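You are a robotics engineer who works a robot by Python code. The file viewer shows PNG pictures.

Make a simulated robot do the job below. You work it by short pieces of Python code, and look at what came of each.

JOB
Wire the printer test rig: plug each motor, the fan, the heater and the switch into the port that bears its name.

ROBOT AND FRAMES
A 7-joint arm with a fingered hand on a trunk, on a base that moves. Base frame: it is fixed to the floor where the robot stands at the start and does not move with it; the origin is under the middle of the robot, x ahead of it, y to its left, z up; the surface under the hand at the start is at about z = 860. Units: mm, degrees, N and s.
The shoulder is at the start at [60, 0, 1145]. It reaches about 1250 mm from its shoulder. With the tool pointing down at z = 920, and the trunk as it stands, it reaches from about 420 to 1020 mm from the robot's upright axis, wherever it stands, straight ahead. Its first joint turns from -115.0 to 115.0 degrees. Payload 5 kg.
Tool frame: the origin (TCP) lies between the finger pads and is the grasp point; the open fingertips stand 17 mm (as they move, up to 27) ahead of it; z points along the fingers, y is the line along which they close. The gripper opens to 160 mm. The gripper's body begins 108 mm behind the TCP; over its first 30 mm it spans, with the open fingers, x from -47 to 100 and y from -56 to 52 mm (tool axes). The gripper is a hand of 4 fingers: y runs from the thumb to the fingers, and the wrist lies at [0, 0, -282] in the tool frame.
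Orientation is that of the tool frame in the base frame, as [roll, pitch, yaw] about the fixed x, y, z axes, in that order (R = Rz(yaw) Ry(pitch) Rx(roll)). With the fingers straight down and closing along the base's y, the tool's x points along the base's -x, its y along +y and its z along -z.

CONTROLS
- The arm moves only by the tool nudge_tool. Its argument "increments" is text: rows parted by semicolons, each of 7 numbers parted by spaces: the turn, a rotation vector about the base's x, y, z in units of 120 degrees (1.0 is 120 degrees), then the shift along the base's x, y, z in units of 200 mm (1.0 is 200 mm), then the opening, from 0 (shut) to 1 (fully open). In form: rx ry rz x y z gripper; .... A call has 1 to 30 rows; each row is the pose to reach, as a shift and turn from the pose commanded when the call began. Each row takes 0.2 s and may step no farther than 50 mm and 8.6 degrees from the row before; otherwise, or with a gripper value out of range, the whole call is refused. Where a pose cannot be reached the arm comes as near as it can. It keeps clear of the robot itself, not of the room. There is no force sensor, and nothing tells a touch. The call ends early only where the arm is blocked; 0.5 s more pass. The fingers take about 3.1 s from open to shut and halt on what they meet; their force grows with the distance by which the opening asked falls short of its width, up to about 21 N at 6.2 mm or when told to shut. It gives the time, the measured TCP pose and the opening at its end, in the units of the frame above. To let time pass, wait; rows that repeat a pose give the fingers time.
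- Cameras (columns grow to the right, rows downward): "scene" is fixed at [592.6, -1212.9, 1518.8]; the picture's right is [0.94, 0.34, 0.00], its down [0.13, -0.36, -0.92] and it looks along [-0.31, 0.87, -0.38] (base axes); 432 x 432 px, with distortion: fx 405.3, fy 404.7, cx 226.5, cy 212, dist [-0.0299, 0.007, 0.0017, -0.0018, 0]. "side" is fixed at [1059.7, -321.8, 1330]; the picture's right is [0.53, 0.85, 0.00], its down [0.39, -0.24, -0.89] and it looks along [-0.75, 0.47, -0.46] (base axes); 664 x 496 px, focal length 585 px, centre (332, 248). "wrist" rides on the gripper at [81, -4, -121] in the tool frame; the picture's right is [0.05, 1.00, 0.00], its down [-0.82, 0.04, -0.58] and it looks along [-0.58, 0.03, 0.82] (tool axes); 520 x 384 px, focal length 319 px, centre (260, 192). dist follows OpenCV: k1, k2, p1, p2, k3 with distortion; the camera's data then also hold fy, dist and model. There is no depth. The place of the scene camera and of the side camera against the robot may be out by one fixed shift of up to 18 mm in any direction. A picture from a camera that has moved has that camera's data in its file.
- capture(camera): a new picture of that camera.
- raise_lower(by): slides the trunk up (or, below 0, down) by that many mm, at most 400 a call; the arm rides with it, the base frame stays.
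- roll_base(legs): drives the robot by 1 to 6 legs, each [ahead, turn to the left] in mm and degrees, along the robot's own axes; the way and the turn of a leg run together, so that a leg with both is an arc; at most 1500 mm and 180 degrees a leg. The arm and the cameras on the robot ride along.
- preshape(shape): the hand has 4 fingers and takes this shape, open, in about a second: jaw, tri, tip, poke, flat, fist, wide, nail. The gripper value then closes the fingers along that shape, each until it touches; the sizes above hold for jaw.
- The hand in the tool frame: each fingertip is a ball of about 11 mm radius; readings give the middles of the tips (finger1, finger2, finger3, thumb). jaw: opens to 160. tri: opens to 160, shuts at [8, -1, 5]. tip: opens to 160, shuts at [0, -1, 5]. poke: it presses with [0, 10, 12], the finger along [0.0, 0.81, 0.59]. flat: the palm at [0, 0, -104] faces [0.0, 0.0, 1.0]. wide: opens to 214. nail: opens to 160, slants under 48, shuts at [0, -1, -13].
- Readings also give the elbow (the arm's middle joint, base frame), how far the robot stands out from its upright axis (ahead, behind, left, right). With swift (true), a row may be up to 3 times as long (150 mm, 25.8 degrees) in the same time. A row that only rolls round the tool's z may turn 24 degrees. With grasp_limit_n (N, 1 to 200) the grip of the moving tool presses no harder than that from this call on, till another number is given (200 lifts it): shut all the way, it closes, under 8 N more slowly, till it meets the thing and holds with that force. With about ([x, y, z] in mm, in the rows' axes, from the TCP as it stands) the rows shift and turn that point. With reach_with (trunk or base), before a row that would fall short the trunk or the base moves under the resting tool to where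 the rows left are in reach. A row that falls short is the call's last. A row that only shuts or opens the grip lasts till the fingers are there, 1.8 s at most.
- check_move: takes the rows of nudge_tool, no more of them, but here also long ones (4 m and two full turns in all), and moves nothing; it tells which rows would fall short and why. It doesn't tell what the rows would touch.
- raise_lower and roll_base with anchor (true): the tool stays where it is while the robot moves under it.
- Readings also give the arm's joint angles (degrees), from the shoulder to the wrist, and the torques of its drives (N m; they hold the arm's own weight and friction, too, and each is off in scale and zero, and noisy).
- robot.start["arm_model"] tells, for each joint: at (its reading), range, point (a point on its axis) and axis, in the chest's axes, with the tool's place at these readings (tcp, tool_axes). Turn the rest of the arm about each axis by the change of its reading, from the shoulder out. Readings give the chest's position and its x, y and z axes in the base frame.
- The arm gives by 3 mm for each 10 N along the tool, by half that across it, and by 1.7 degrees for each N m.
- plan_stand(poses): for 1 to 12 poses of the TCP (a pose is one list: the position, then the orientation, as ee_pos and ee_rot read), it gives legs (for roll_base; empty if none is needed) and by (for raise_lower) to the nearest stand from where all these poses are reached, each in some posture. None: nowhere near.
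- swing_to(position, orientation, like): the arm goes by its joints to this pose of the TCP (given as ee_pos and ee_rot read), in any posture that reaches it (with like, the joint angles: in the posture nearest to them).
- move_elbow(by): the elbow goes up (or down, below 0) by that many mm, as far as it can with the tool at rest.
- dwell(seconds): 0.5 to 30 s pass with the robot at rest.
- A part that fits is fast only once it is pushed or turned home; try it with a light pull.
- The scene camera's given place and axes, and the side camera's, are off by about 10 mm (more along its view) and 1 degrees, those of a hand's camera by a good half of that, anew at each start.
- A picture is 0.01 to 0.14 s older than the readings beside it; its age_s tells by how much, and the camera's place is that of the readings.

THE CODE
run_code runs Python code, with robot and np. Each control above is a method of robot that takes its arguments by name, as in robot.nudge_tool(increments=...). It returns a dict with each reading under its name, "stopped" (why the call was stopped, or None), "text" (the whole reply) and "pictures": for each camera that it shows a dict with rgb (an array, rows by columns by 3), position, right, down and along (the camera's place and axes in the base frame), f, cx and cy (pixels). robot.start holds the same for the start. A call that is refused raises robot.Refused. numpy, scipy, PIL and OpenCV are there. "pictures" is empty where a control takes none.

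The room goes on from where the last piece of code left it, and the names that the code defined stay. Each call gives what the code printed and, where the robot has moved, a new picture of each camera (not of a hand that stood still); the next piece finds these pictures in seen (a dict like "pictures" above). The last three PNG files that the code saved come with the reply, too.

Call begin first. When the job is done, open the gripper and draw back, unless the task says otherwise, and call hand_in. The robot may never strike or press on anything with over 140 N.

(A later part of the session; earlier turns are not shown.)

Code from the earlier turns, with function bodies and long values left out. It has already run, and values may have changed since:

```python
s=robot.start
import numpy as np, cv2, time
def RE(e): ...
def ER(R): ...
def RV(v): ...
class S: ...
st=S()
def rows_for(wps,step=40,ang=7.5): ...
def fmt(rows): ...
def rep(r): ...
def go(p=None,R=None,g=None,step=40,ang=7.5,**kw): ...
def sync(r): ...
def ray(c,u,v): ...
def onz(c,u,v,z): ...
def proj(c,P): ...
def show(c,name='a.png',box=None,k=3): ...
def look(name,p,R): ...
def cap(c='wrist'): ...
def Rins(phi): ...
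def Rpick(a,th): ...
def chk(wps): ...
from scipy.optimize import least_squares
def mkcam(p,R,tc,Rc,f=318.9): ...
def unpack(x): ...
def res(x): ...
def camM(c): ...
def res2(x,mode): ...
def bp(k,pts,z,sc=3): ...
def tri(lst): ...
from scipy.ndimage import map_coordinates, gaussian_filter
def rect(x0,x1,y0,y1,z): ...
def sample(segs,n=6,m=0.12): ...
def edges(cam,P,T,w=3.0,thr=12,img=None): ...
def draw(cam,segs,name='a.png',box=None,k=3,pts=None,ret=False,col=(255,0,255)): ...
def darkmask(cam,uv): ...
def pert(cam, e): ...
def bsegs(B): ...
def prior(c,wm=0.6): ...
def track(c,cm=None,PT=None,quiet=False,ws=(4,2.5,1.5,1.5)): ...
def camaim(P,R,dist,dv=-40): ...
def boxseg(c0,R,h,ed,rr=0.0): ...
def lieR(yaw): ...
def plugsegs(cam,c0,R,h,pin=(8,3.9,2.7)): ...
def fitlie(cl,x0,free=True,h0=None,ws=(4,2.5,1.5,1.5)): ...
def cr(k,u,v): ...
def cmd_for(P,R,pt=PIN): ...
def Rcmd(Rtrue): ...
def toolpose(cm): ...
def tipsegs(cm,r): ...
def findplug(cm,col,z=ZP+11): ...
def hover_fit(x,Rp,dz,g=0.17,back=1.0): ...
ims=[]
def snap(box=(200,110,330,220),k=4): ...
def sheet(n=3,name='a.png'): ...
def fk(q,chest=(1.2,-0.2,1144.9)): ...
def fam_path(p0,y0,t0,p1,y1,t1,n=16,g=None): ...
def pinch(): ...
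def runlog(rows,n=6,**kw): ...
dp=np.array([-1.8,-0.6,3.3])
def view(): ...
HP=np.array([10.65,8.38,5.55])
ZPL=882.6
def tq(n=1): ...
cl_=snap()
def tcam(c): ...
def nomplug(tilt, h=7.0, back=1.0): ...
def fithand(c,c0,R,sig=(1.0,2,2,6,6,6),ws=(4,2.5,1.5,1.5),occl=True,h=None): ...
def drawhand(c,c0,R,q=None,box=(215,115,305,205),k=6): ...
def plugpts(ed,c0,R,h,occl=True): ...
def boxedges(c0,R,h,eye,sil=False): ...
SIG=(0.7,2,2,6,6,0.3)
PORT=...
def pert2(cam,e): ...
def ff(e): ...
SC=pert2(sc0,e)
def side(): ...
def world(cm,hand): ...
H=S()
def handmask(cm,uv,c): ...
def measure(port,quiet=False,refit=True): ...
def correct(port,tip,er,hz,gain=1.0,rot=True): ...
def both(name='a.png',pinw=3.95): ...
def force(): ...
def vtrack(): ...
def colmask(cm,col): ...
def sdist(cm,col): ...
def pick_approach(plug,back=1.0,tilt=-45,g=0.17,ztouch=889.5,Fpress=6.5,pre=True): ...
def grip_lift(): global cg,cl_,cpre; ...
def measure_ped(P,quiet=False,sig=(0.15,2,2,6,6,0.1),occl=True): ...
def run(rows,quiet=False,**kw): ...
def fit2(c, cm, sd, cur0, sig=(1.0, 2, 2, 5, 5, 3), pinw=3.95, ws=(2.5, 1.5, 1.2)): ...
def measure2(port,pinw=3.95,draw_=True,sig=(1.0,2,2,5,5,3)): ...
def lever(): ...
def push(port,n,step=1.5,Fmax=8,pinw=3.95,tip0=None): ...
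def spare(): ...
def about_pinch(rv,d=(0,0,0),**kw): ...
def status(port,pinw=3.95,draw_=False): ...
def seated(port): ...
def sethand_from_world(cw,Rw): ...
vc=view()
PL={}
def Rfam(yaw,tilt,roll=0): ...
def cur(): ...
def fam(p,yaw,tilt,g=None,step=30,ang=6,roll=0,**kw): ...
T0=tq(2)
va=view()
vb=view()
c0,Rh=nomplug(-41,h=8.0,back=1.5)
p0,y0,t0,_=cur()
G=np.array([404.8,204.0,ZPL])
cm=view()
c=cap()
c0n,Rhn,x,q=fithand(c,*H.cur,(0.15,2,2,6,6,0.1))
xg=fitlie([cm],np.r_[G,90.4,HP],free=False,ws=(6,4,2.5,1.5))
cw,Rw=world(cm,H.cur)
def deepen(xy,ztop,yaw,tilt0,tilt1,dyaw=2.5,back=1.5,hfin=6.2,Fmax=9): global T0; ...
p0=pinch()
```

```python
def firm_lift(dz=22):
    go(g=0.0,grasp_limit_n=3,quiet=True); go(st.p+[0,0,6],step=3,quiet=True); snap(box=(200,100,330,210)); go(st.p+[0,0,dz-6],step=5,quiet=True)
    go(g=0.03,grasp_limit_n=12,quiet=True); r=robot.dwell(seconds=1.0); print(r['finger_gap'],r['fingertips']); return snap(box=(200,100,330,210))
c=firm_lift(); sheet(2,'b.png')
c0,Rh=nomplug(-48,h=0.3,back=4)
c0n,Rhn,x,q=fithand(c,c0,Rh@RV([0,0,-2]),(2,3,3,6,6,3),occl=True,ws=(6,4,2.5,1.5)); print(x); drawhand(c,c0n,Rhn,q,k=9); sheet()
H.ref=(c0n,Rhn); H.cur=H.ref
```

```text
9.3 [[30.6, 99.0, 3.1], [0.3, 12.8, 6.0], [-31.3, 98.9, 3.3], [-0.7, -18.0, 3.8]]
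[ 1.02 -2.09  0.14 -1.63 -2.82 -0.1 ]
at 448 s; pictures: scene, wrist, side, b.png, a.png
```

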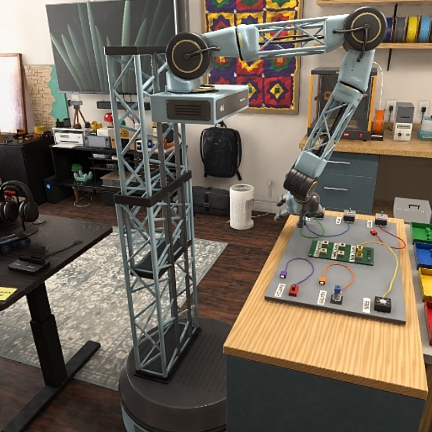

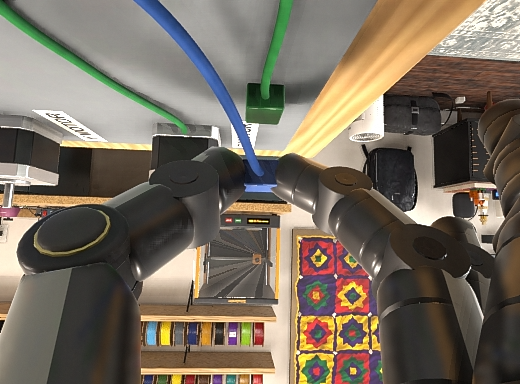

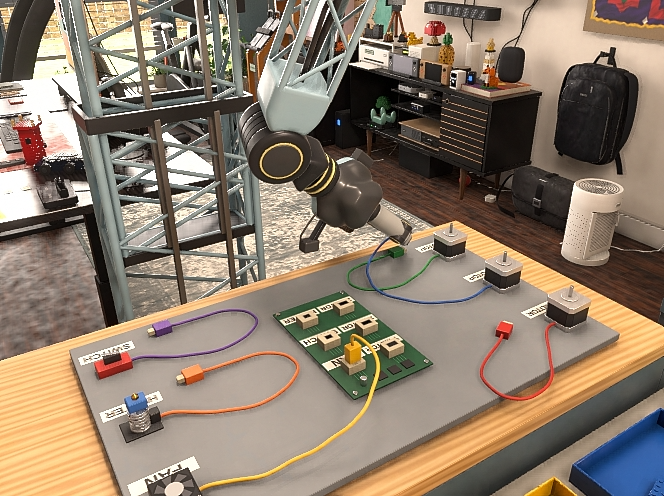

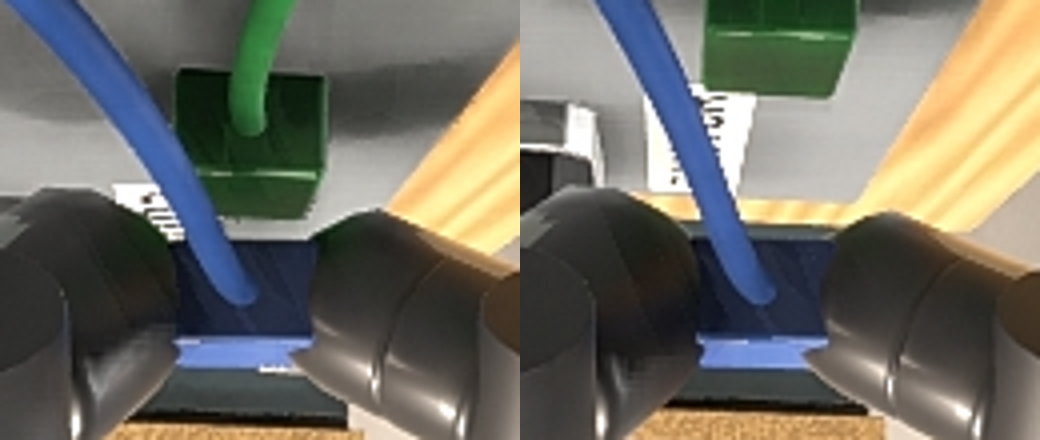

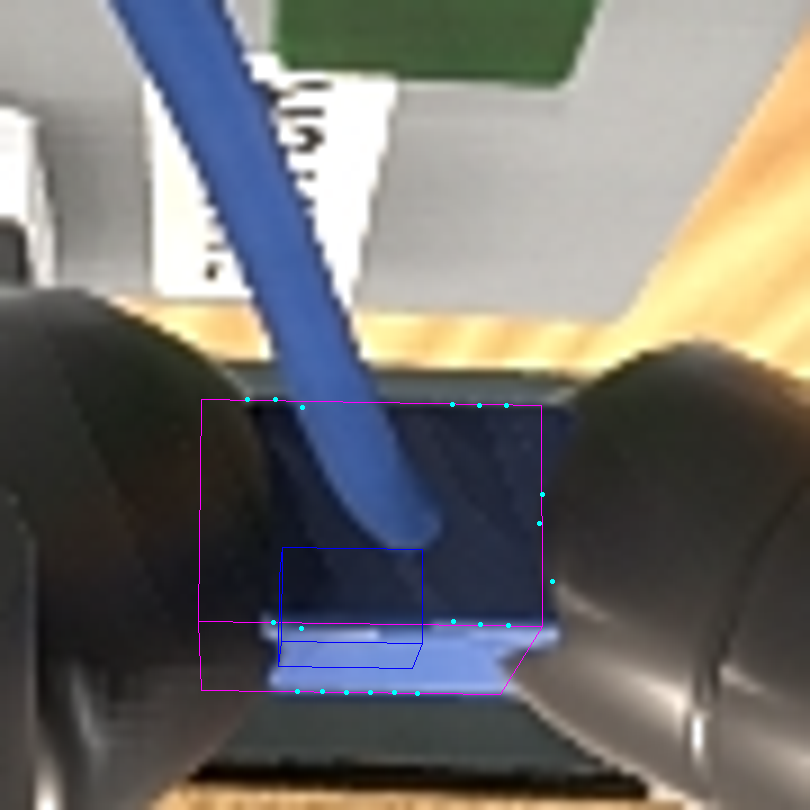

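```python
go(g=0.0,grasp_limit_n=4,quiet=True)
p0,y0,t0,_=cur(); print(cur())
fam([448,206,915],-90,-48,step=8,quiet=True); fam([448,212,903],-90,-48,step=5,quiet=True)
cm=view(); u,v=260,165; print(cm['position'])
draw(cm,rect(428.2,468.2,254.6,294.6,877)+rect(428.2,468.2,254.6,294.6,912),box=(160,70,360,240),k=6)
```

```text
(array([402.61, 201.3 , 916.4 ]), np.float64(-87.10000000000001), np.float64(-48.00000000000001), np.float64(1.5215753384854468e-14))
[450.85  66.33 924.4 ]
at 452 s; pictures: scene, wrist, side, a.png
```

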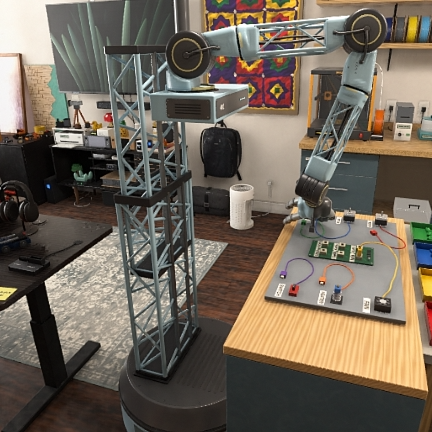

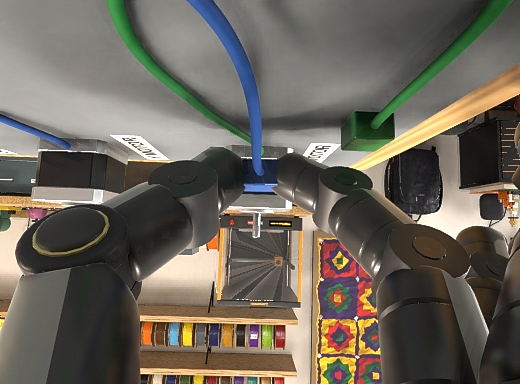

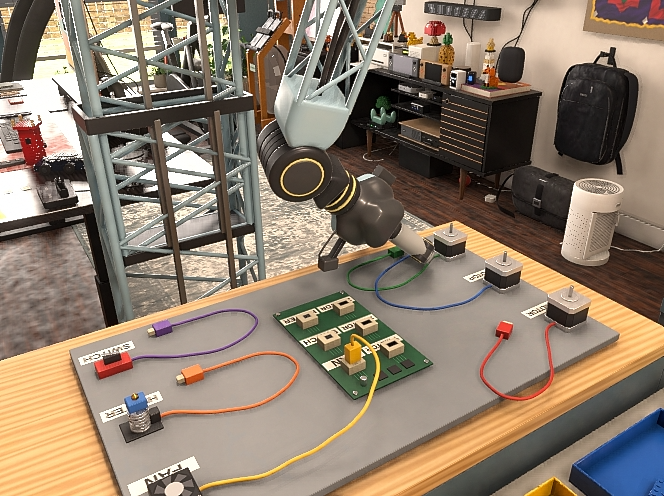

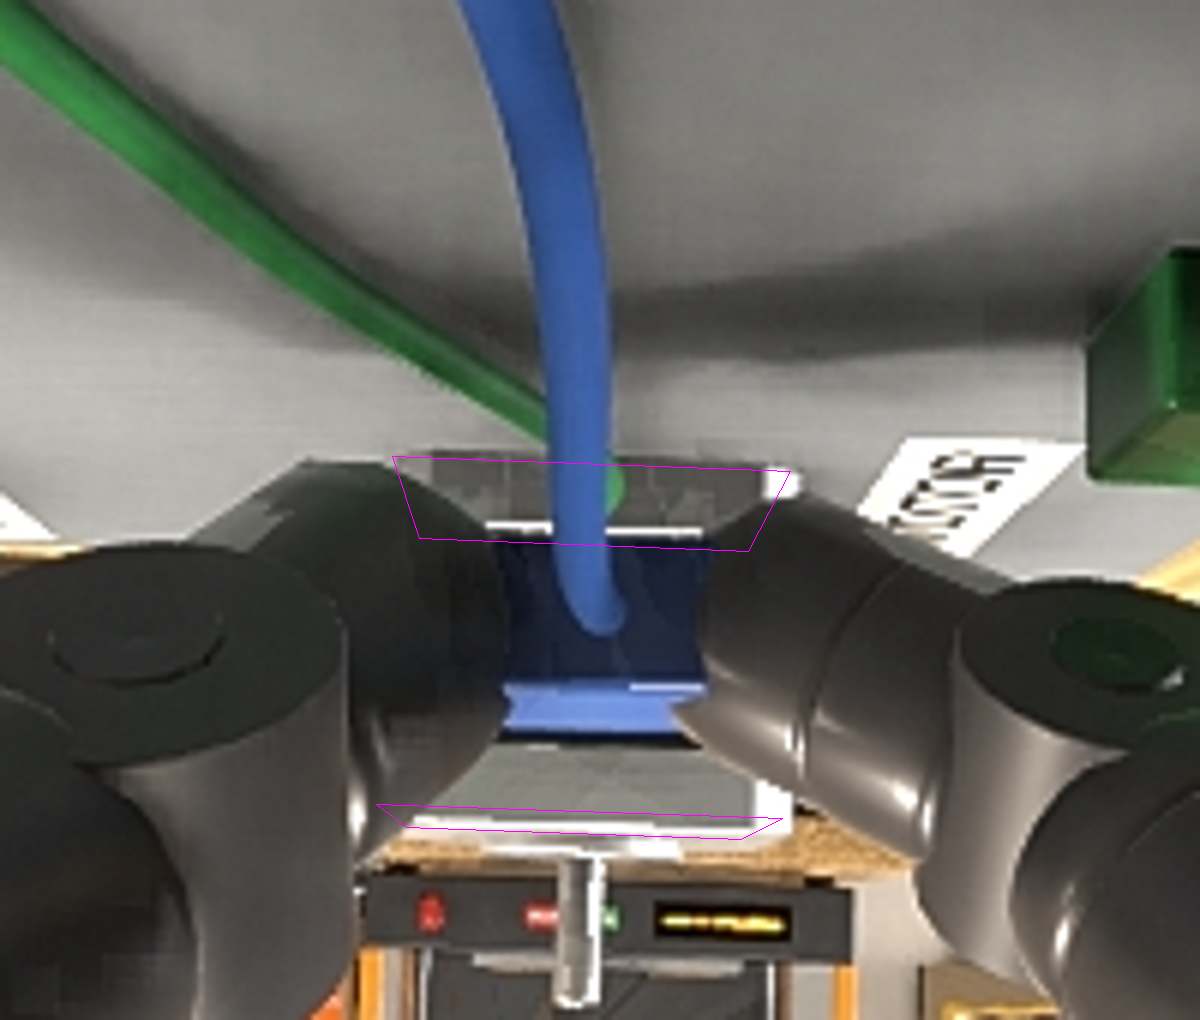

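```python
T0=tq(2); bx=(210,120,310,220); yc=None
for y in np.arange(218,234,1.5):
    r=fam([447.5,y,903],-90,-48,step=4,quiet=True); d=tq(1)-T0; print(y,d[4:],np.array(r['ee_pos'])-st.p-dp)
    if abs(d[5])>0.35: yc=y; break
snap(box=bx,k=5); sheet()
```

```text
218.0 [-0.02  0.12 -0.04] [-0.4   0.04 -1.65]
219.5 [-0.03  0.01 -0.06] [-0.4  -2.06 -0.55]
221.0 [ 0.07  0.08 -0.12] [ 0.7   0.14 -0.45]
222.5 [0.1  0.   0.04] [ 0.4  -0.76 -0.65]
224.0 [ 0.07  0.1  -0.16] [-0.7  -1.96  1.25]
225.5 [ 0.14  0.18 -0.01] [-0.7   0.54  0.05]
227.0 [ 0.02  0.1  -0.08] [ 0.3  -1.86 -0.25]
228.5 [ 0.05  0.08 -0.22] [ 2.    0.44 -0.65]
230.0 [ 0.11  0.26 -0.04] [-0.2   0.04  0.05]
231.5 [ 0.11  0.11 -0.1 ] [-1.1  -0.66 -0.45]
233.0 [ 0.14  0.05 -0.1 ] [ 1.   -1.56 -0.15]
at 464 s; pictures: scene, wrist, side, a.png
```

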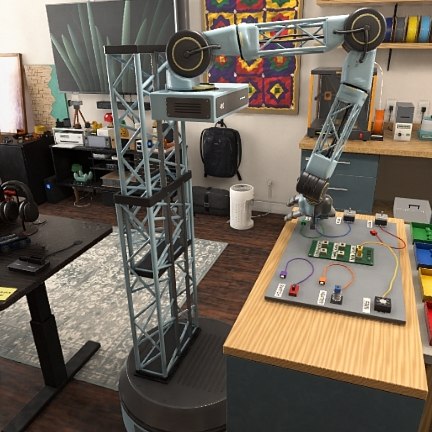

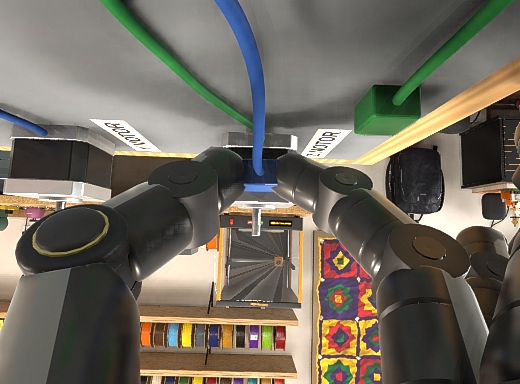

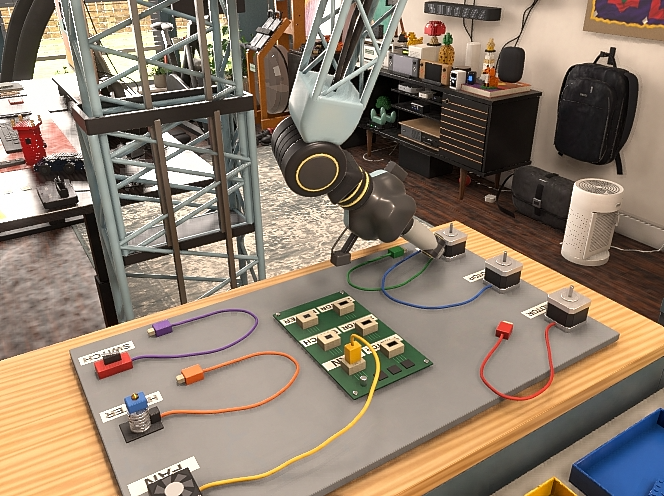

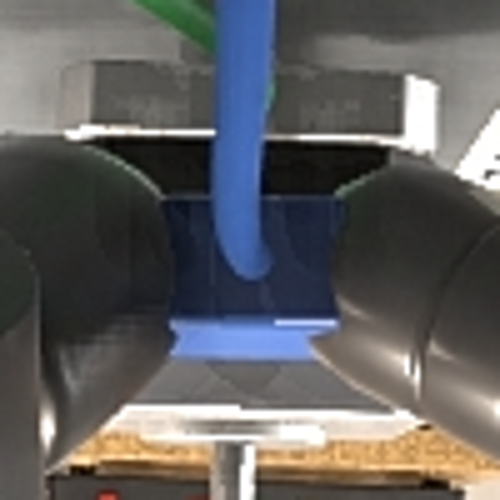

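```python
sd=side(); s0=dict(SC); s0['rgb']=s['pictures']['side']['rgb']
for cm in (s0,sd): ims.append(draw(cm,[],box=(405,210,485,280),k=8,ret=True))
cm=view()
ims.append(draw(cm,rect(428.2,468.2,254.6,294.6,877)+rect(428.2,468.2,254.6,294.6,912),box=(200,115,328,227),k=5,ret=True))
ims.append(draw(vc,rect(428.2,468.2,254.6,294.6,877)+rect(543.2,583.2,254.6,294.6,877)+rect(543.2,583.2,254.6,294.6,912),box=(190,80,318,192),k=5,ret=True))
sheet(2)
```

```text
at 464 s; pictures: scene, wrist, side, a.png
```

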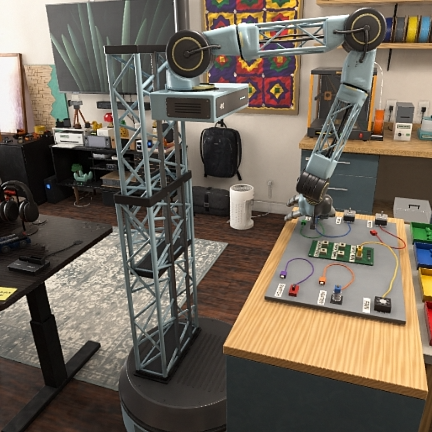

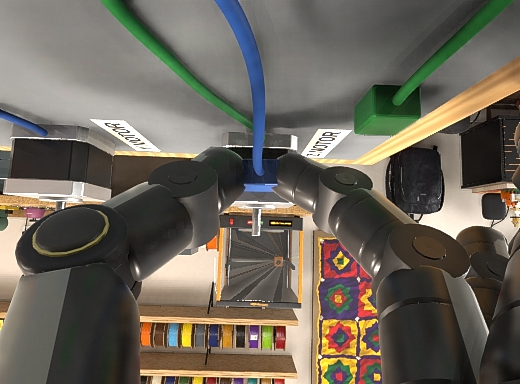

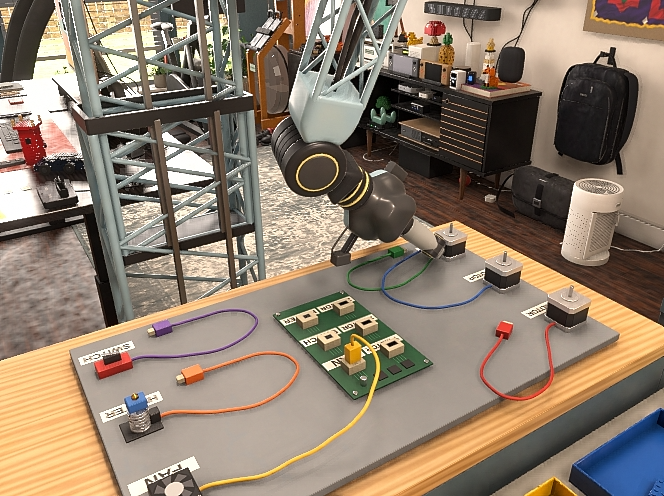

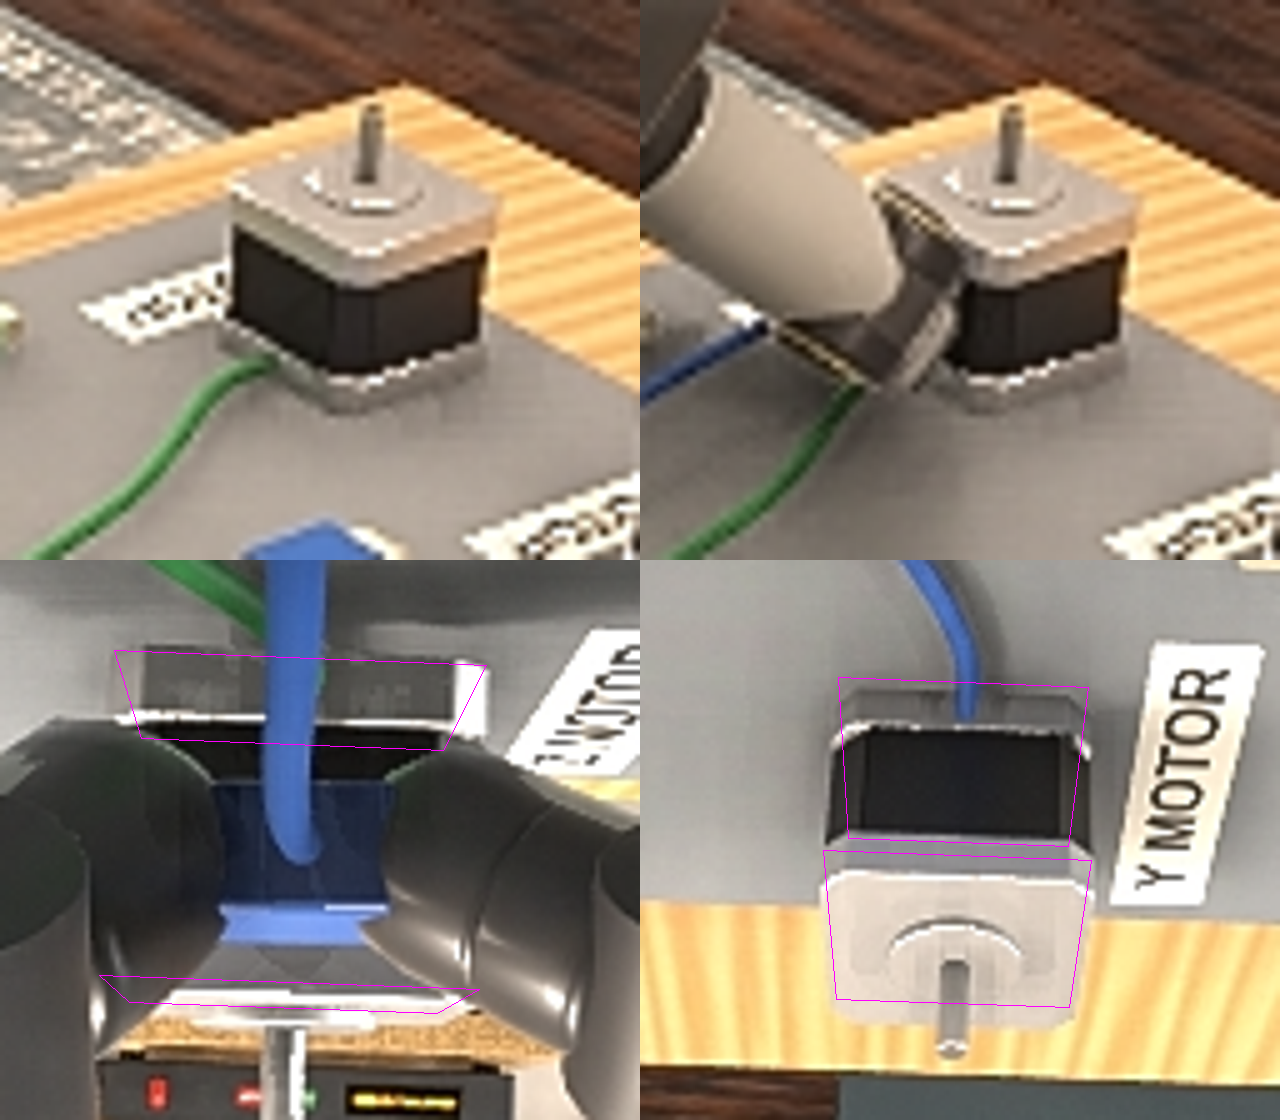

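```python
T0=tq(3)
for y in np.arange(234.5,241,1.5):
    r=fam([447.5,y,903],-90,-48,step=4,quiet=True); d=tq(2)-T0; print(y,d[4:],np.array(r['ee_pos'])-st.p-dp)
    if abs(d[5])>0.3: yc=y; break
snap(box=bx,k=5); sheet()
```

```text
234.5 [-0.01  0.14  0.13] [-0.8  -1.86 -0.95]
236.0 [0.03 0.56 0.1 ] [ 0.5  -1.66  0.55]
at 469 s; pictures: scene, wrist, side, a.png
```

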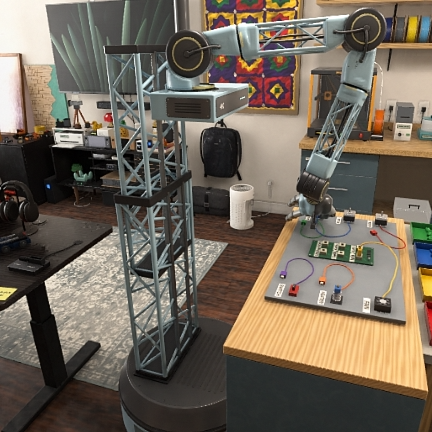

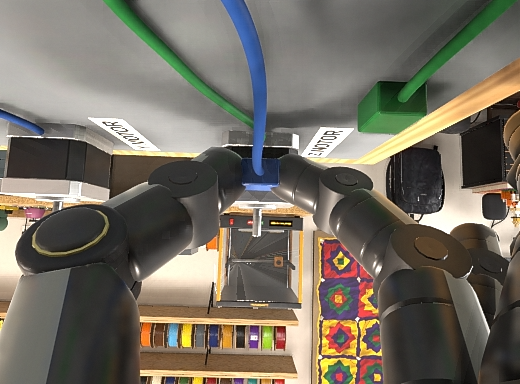

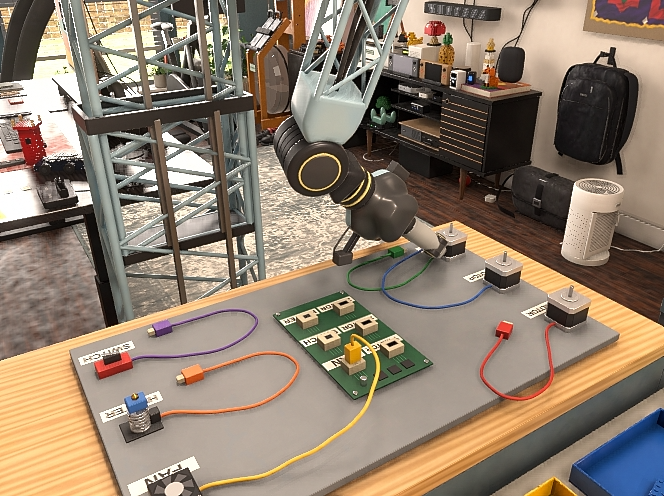

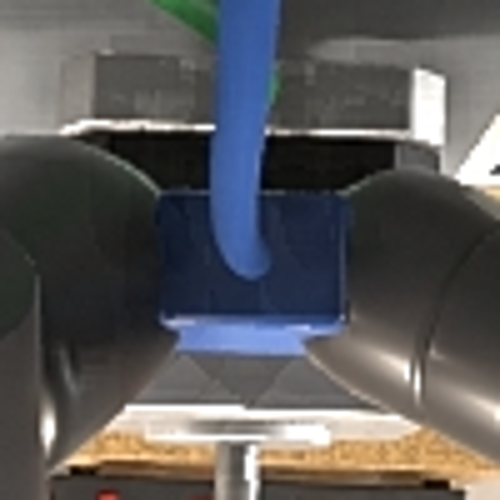

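```python
fam([447.5,215,906],-90,-48,step=5,quiet=True); go(g=0.03,grasp_limit_n=9,quiet=True); robot.dwell(seconds=0.5); c=cap()
c0,Rh=nomplug(-48,h=0.0,back=3.8)
c0n,Rhn,x,q=fithand(c,c0,Rh@RV([0,0,-1.5]),(1,3,3,6,6,2),occl=True,ws=(6,4,2.5,1.5)); print(x); drawhand(c,c0n,Rhn,q); H.ref=(c0n,Rhn); H.cur=H.ref
sheet(1,'b.png')
fam([455,195,940],-88,-40,step=10,ang=4,quiet=True)
fam([560,50,955],0,42,step=10,ang=4,quiet=True)
fam([610,36,945],0,42,step=10)
tip,er=measure2('Y',6.0); sheet(2)
```

```text
[-0.15 -0.25 -0.47 -3.22 -2.22  0.56]
t 483.3 pos [606.4, 35.6, 946.6] rot [-179.8, -41.8, -0.2] gap 9.2 stop None q [5.5, 71.8, 9.4, 130.3, 5.6, -64.0, 79.9]
tip [-2.6  -1.2  27.55] ang [-2.01  6.08  2.48] | inhand [-1.28  0.06  0.61] [ 0.61 -3.91  2.93] | tool-cmd [-0.7  -0.7  -0.28]
at 484 s; pictures: scene, wrist, side, b.png, a.png
```

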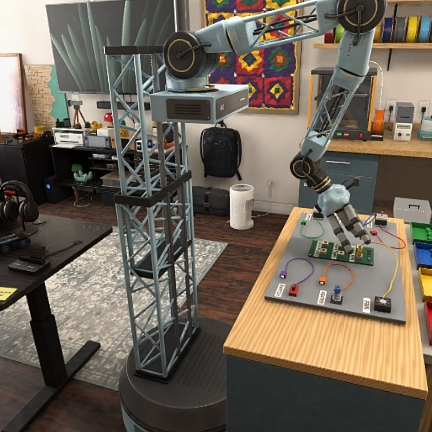

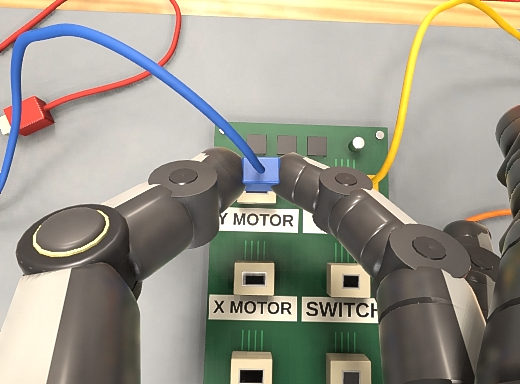

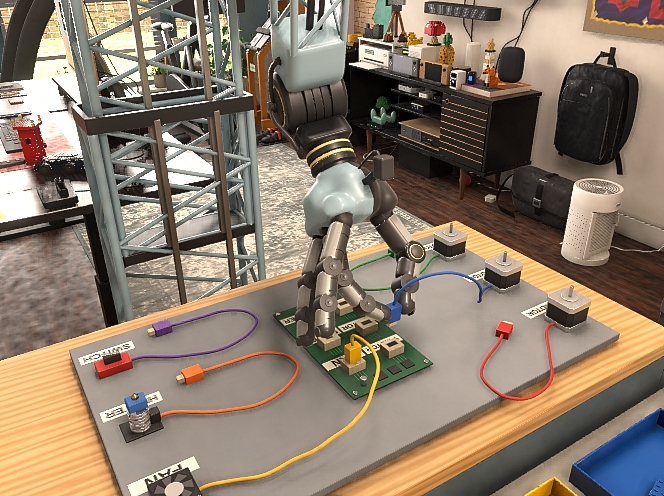

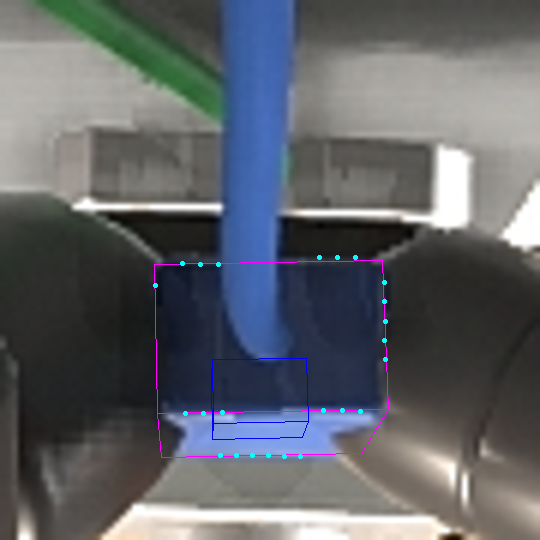

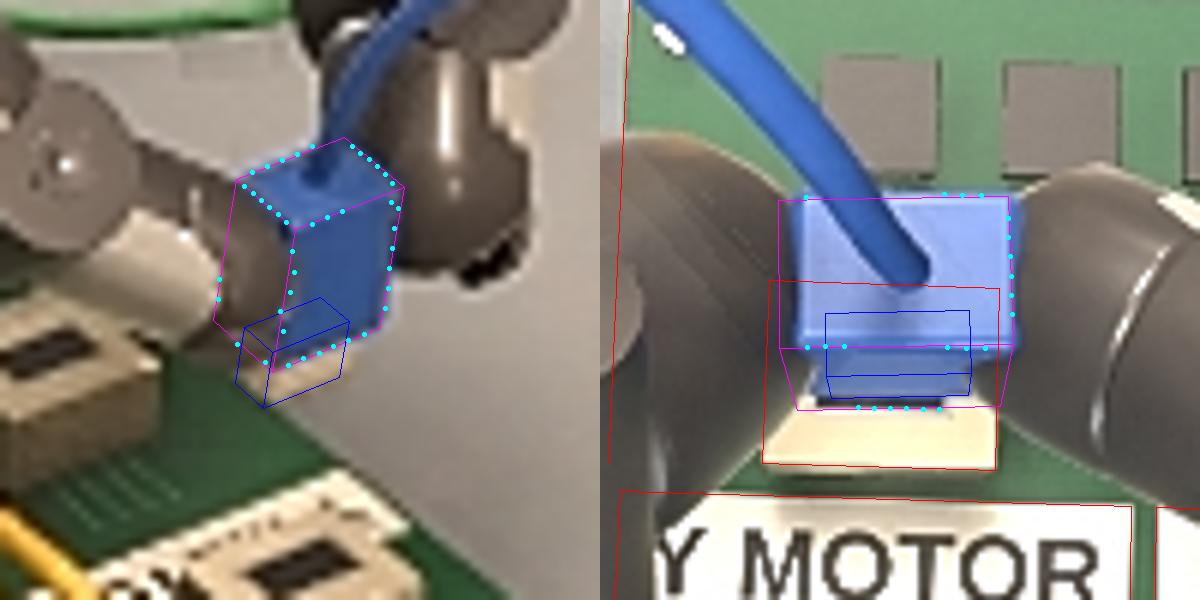

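```python
def memb(rgb,col):
    r,g,b=[rgb[...,i].astype(np.float32) for i in range(3)]
    d=dict(blue=b-(r+g)/2,red=r-(g+b)/2,green=g-(r+b)/2,purple=(r*0.35+b*0.65)-g,orange=r-b,yellow=(r+g)/2-b)[col]
    return d
def edges_pol(cam,P,T,inside,w,img,thr=8):
    # silhouette edge: where the colour map falls to half way, going outward
    uv=proj(cam,P); t=proj(cam,P+T*0.5)-uv; t/=np.linalg.norm(t,axis=1)[:,None]; n=np.stack([-t[:,1],t[:,0]],1)
    n*=np.sign(((uv-proj(cam,inside))*n).sum(1))[:,None]
    ss=np.arange(-w-2,w+2.01,0.25); pr=0
    for o in (-0.7,0,0.7):
        q=uv[:,None,:]+n[:,None,:]*ss[None,:,None]+t[:,None,:]*o
        pr=pr+map_coordinates(img,[q[...,1]-.5,q[...,0]-.5],order=1,mode='nearest')/3
    g=np.clip(pr[:,:-8]-pr[:,8:],0,None); sg=ss[4:-4]; off=np.zeros(len(P)); ok=np.zeros(len(P),bool)
    for i in range(len(P)):
        k=(g[i]*np.exp(-0.5*(sg/(1.5*w))**2)).argmax()
        while 0<k<len(sg)-1 and max(g[i,k-1],g[i,k+1])>g[i,k]: k+=1 if g[i,k+1]>g[i,k-1] else -1
        if g[i,k]>thr and 1<k<len(sg)-2:
            m=(abs(sg-sg[k])<=1.5); wt=np.clip(g[i]-0.6*g[i,k],0,None)*m; off[i]=(wt*sg).sum()/wt.sum(); ok[i]=True
    return uv+n*off[:,None],n,ok
def ptsW(ed,c0,R):
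    P=[];T=[];SL=[]
    for (ax,s1,s2,sl),(a,b) in zip(ed,boxseg(c0,R,HP,ed)):
        if ax==0: fs=[]
        elif ax==1: fs=np.linspace(.12,.88,8) if s1<0 else np.linspace(.3,.7,6)
        else: fs=np.linspace(.12,.88,7) if s1<0 else []
        for f_ in fs: P.append(a+(b-a)*f_); T.append((b-a)/np.linalg.norm(b-a)); SL.append(not(ax==1 and s1<0 and s2>0 and not sl))
    return np.array(P),np.array(T),np.array(SL)
def ptsS(ed,c0,R):
    P=[];T=[];SL=[]
    for (ax,s1,s2,sl),(a,b) in zip(ed,boxseg(c0,R,HP,ed)):
        if ax==0 and s1>0 and s2>0: continue      # hidden by the finger
        if ax==2 and s1>0: continue
        fs=np.linspace(.15,.85,7 if ax<2 else 4)
        for f_ in fs: P.append(a+(b-a)*f_); T.append((b-a)/np.linalg.norm(b-a)); SL.append(sl)
    return np.array(P),np.array(T),np.array(SL)
def meas_edges(cam,P,T,SL,inside,w,mimg):
    q,n,ok=edges(cam,P,T,w,thr=15); q2,n2,ok2=edges_pol(cam,P,T,inside,w,mimg)
    q[SL],n[SL],ok[SL]=q2[SL],n2[SL],ok2[SL]; return q,n,ok
def fit2(c,cm,sd,cur0,sig=(1.0,2,2,5,5,3),ws=(3.5,2,1.5)):
    c0,R=cur0; tcm=tcam(c); x=np.zeros(6); pose=lambda x:(c0+R@x[:3],R@RV(x[3:])); m1=memb(c['rgb'],H.col); m2=memb(sd['rgb'],H.col)
    for w in ws:
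        ed=boxedges(*pose(x),HP,tcm['position']); P_,T_,S1=ptsW(ed,*pose(x)); q,n,ok=meas_edges(tcm,P_,T_,S1,pose(x)[0],w,m1)
        cw,Rw=world(cm,pose(x)); ed2=boxedges(cw,Rw,HP,sd['position']); P2,T2,S2=ptsS(ed2,cw,Rw); q2,n2,ok2=meas_edges(sd,P2,T2,S2,cw,max(1.0,w*0.6),m2)
        s1=np.where(S1,0.45,0.9)[ok]*w/1.5
        ff=lambda x: np.r_[((proj(tcm,ptsW(ed,*pose(x))[0])-q)*n).sum(1)[ok]/s1,((proj(sd,ptsS(ed2,*world(cm,pose(x)))[0])-q2)*n2).sum(1)[ok2]/(0.3*w/1.5),x/np.array(sig)]
        so=least_squares(ff,x,loss='cauchy'); x=so.x
    return (*pose(x),x,q[ok],q2[ok2])
H.col='blue'; H.cur=H.ref
tip,er=measure2('Y',6.0,draw_=False); tip,er=measure2('Y',6.0); sheet(2)
```

```text
tip [-2.17 -0.9  28.15] ang [-0.05  6.09  1.97] | inhand [-1.94  0.47  0.14] [ 1.1  -3.88  0.94] | tool-cmd [-0.78 -0.67 -0.3 ]
tip [-2.07 -1.14 28.28] ang [-0.38  6.21  2.49] | inhand [-2.05  0.57  0.09] [ 0.57 -3.98  1.29] | tool-cmd [-0.69 -0.68 -0.27]
at 485 s; pictures: scene, wrist, side, a.png
```

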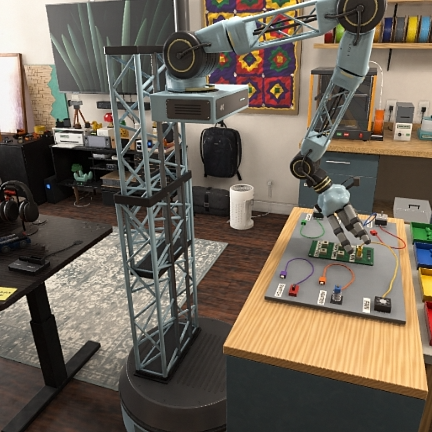

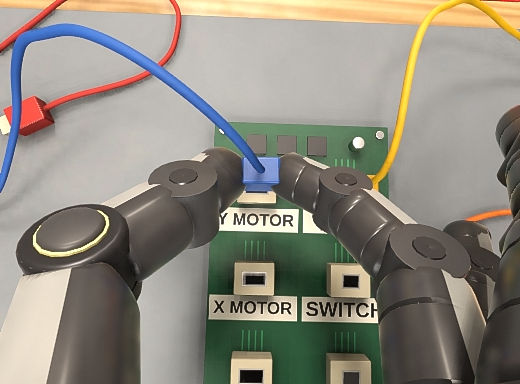

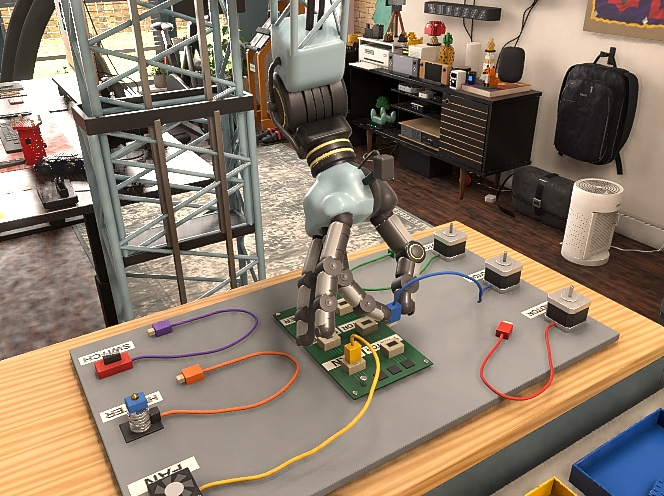

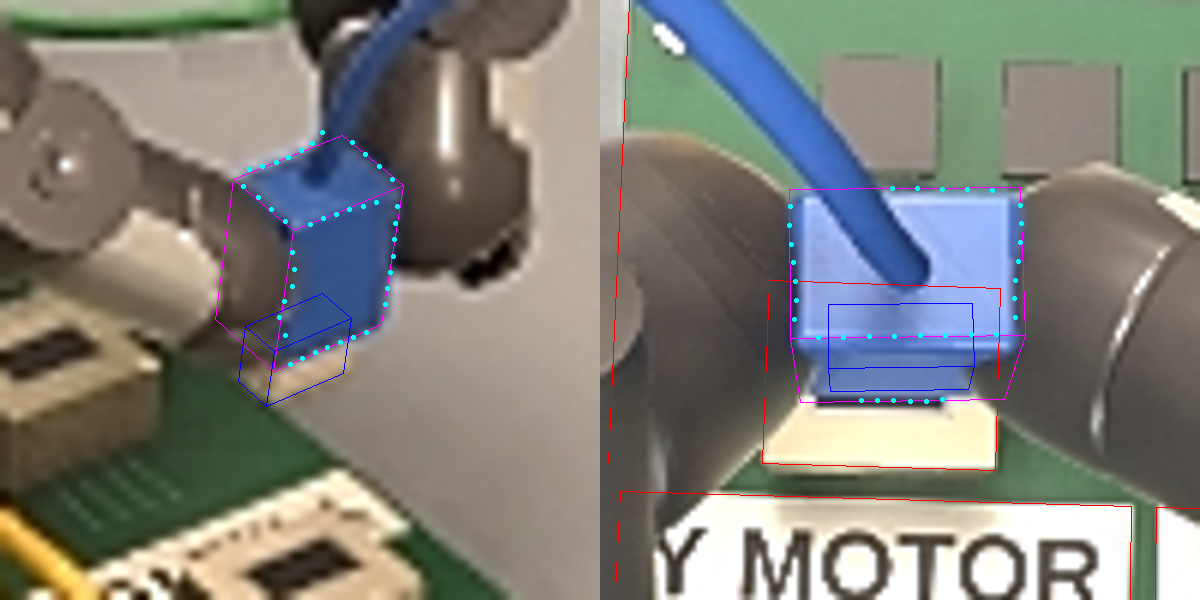

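```python
def align(port,pinw,want=(-0.7,1.0,0),off=(-0.3,0.1)):
    tip,er=measure2(port,pinw,draw_=False); o=np.r_[off,0]
    correct(port,tip-o,er-np.array(want),9); tip,er=measure2(port,pinw,draw_=False)
    correct(port,tip-o,er-np.array(want),3.5,gain=0.85); tip,er=measure2(port,pinw,draw_=False)
    correct(port,tip-o,er,2.0,rot=False,gain=0.7); tip,er=measure2(port,pinw); print('spare',spare(),cur())
    return tip,er
def enter(port,pinw,tip,off=(-0.3,0.1),n=5):
    global T0
    T0=tq(3)
    for k in range(n):
        e=tip-PORT[port]-np.r_[off,0]; dxy=-np.clip(e[:2]*0.5,-.5,.5) if e[2]>0.0 else np.zeros(2)
        go(st.p+[*dxy,-1.2],quiet=True); tip,er,F=status(port,pinw)
        if F>3.5 or (tip-PORT[port])[2]<-2.5: break
    return tip,er,F
tip,er=align('Y',6.0); tip,er,F=enter('Y',6.0,tip); status('Y',6.0,draw_=True); sheet(2)
```

```text
tip [-2.11 -1.11 28.29] ang [-0.31  6.24  2.6 ] | inhand [-2.07  0.57  0.1 ] [ 0.47 -4.02  1.22] | tool-cmd [-0.71 -0.68 -0.29]
tip [-0.15  0.47  9.09] ang [-0.1   0.42 -1.48] | inhand [-1.9   0.3   0.05] [ 1.99 -3.41  0.59] | tool-cmd [-0.82 -0.79  0.  ]
tip [0.99 0.59 4.21] ang [-0.7  0.9  0.5] | inhand [-1.95  0.41  0.02] [ 1.35 -3.49  0.84] | tool-cmd [ 0.43 -0.22 -0.18]
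tip [0.06 0.09 3.03] ang [-1.    1.53 -0.11] | inhand [-1.82  0.44  0.08] [ 1.91 -4.07  1.23] | tool-cmd [ 0.67 -0.24  0.31]
spare [582.82 -68.   902.43] (array([609.06,  36.84, 919.44]), np.float64(-1.340817126446737), np.float64(46.77652820522313), np.float64(0.7868200472847473))
tip [0.23 1.15 2.28] ang [1.09 1.3  2.21] | inhand [-1.88  0.22  0.09] [-0.35 -3.81 -0.96] | tool-cmd [ 0.97 -0.1   0.71]
      tq [ 0.02  0.05 -0.05] F 0.3 gap 9.2 spare z 901.7
tip [-0.04 -0.16  1.14] ang [0.94 0.95 1.83] | inhand [-1.89  0.26  0.08] [ 0.03 -3.4  -0.73] | tool-cmd [ 0.85 -0.84  0.76]
      tq [ 0.04  0.06 -0.05] F 0.3 gap 9.2 spare z 900.5
tip [-0.64 -0.65  0.23] ang [-0.36  2.06  0.15] | inhand [-1.99  0.33  0.21] [ 1.66 -4.58  0.59] | tool-cmd [ 0.87 -0.94  0.96]
      tq [-0.09  0.09  0.15] F 0.4 gap 9.3 spare z 899.5
tip [-0.76  0.1  -1.08] ang [0.02 1.04 1.45] | inhand [-2.39  0.62  0.22] [ 0.36 -3.57  0.15] | tool-cmd [ 0.25 -0.4   0.45]
      tq [0.02 0.28 0.04] F 1.4 gap 9.6 spare z 897.8
tip [-0.74  0.2  -1.37] ang [-0.16 -0.06  1.31] | inhand [-2.81  0.48  0.42] [ 0.54 -2.55  0.26] | tool-cmd [ 0.13 -0.37  0.95]
      tq [-0.04  0.57  0.03] F 2.7 gap 9.9 spare z 897.0
tip [-0.71 -0.11 -1.33] ang [-0.72 -0.12  1.01] | inhand [-2.8   0.63  0.44] [ 0.82 -2.42  0.85] | tool-cmd [ 0.15 -0.34  1.01]
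      tq [-0.02  0.48  0.16] F 2.3 gap 9.9 spare z 897.0
at 500 s; pictures: scene, wrist, side, a.png
```

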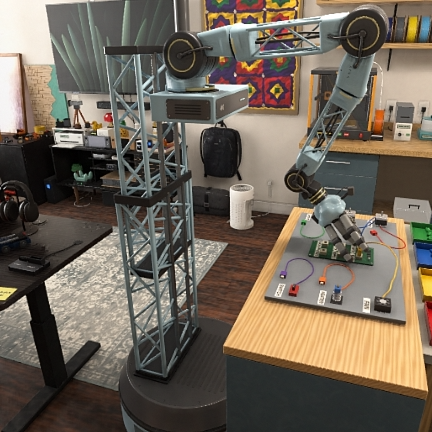

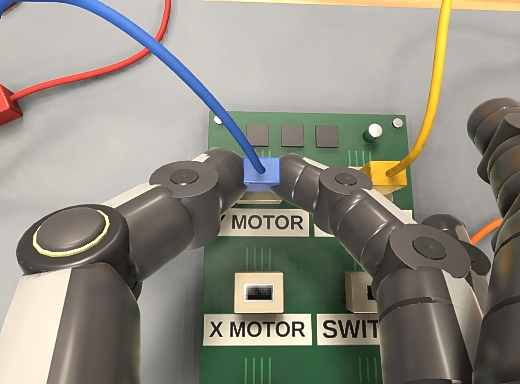

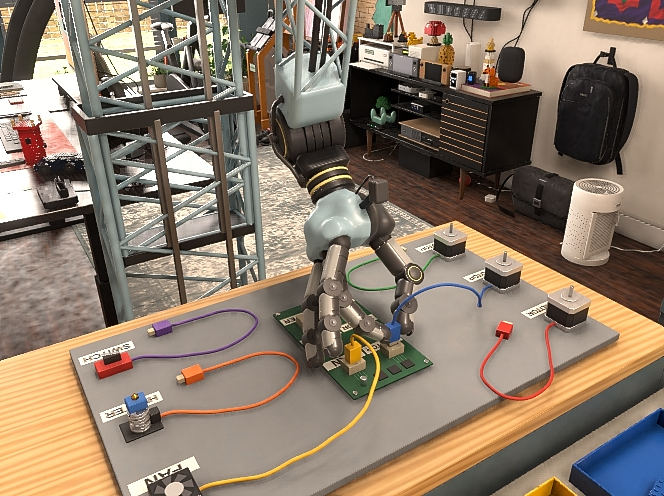

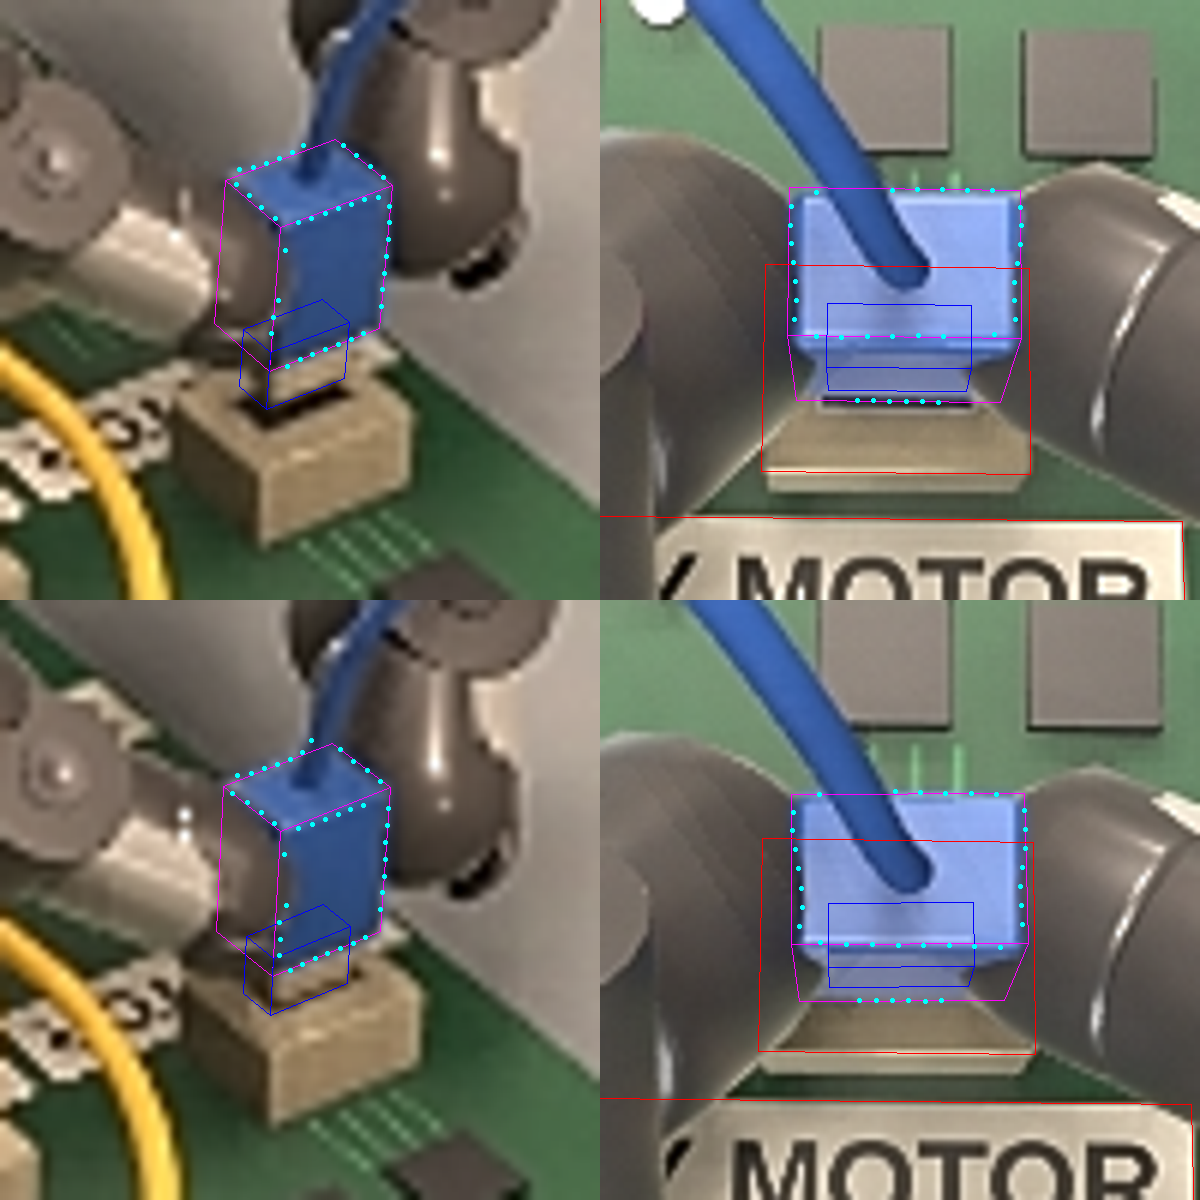

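```python
def drive(port,pinw,n=12,Fmax=18,rot=(-0.25,0.4,0),nrot=5):
    go(g=0.03,grasp_limit_n=20,quiet=True)
    for k in range(n):
        about_pinch(rot if k<nrot else (0,0,0),[0,0,-1.3]); tip,er,F=status(port,pinw)
        if F>Fmax or st.last['finger_gap']<5: break
    return tip,er,F
tip,er,F=drive('Y',6.0,n=12); status('Y',6.0,draw_=True); sheet(2)
```

```text
tip [-0.74 -0.32 -1.81] ang [-0.24 -1.58  1.56] | inhand [-3.26  0.81  0.46] [ 0.3  -0.58  0.26] | tool-cmd [-0.33 -0.54  1.35]
      tq [0.29 0.98 0.04] F 4.7 gap 9.8 spare z 893.0
tip [-0.79 -0.27 -2.02] ang [-0.5  -1.99  0.98] | inhand [-3.43  0.7   0.48] [ 0.98 -0.08 -0.08] | tool-cmd [-0.51 -0.49  2.25]
      tq [ 0.85  1.37 -0.  ] F 6.7 gap 9.8 spare z 893.7
tip [-0.66  0.02 -2.59] ang [ 0.01 -1.38  1.68] | inhand [-3.44  0.71  0.51] [ 0.28 -0.15 -0.52] | tool-cmd [-0.14 -0.39  2.98]
      tq [ 0.76  1.36 -0.04] F 6.7 gap 9.9 spare z 893.2
tip [-0.79  0.12 -3.33] ang [-0.1  -1.68  2.1 ] | inhand [-3.67  0.71  0.49] [-0.02  0.4  -0.67] | tool-cmd [-0.39 -0.26  3.29]
      tq [ 0.91  1.71 -0.08] F 8.4 gap 9.9 spare z 892.8
tip [-0.78  0.21 -3.93] ang [-0.38 -1.83  2.74] | inhand [-3.72  0.73  0.38] [-0.58  0.89 -0.88] | tool-cmd [-0.55 -0.06  3.94]
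      tq [0.93 2.17 0.03] F 10.8 gap 9.9 spare z 893.1
tip [-0.46  0.05 -6.36] ang [-0.51 -1.42  2.25] | inhand [-3.31  0.76  0.36] [-0.12  0.59 -0.73] | tool-cmd [-0.11 -0.13  3.22]
      tq [0.66 1.95 0.12] F 9.7 gap 9.9 spare z 891.1
tip [-0.57  0.12 -7.7 ] ang [-0.28 -0.79  1.71] | inhand [-3.54  0.69  0.5 ] [ 0.39 -0.18 -0.92] | tool-cmd [ 0.12 -0.21  2.95]
      tq [ 0.66  1.75 -0.01] F 8.7 gap 9.9 spare z 889.4
tip [-0.44  0.1  -7.73] ang [-0.06 -1.39  1.86] | inhand [-3.63  0.68  0.44] [ 0.29  0.46 -1.14] | tool-cmd [ 0.   -0.32  4.13]
      tq [ 0.82  2.28 -0.01] F 11.3 gap 9.9 spare z 889.3
tip [-0.55  0.2  -7.85] ang [ 0.01 -1.03  1.64] | inhand [-3.66  0.73  0.49] [ 0.42 -0.03 -1.3 ] | tool-cmd [ 0.05 -0.18  5.27]
      tq [ 0.51  2.73 -0.02] F 13.5 gap 9.9 spare z 889.2
tip [-0.53  0.28 -7.89] ang [ 0.46 -0.91  1.43] | inhand [-3.81  0.58  0.54] [ 0.65 -0.21 -1.73] | tool-cmd [ 0.16 -0.4   6.38]
      tq [0.66 3.28 0.01] F 16.3 gap 9.8 spare z 889.0
tip [-0.52 -0.32 -7.91] ang [-0.5  -0.79  0.76] | inhand [-3.98  0.73  0.59] [ 1.3  -0.56 -0.84] | tool-cmd [ 0.26 -0.52  7.48]
      tq [0.96 4.65 0.09] F 23.1 gap 10.3 spare z 888.8
tip [-0.54 -0.15 -7.92] ang [-0.17 -0.83  0.81] | inhand [-4.    0.65  0.63] [ 1.28 -0.48 -1.21] | tool-cmd [ 0.27 -0.54  7.45]
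      tq [ 1.    4.52 -0.09] F 22.4 gap 10.3 spare z 888.9
at 518 s; pictures: scene, wrist, side, a.png
```

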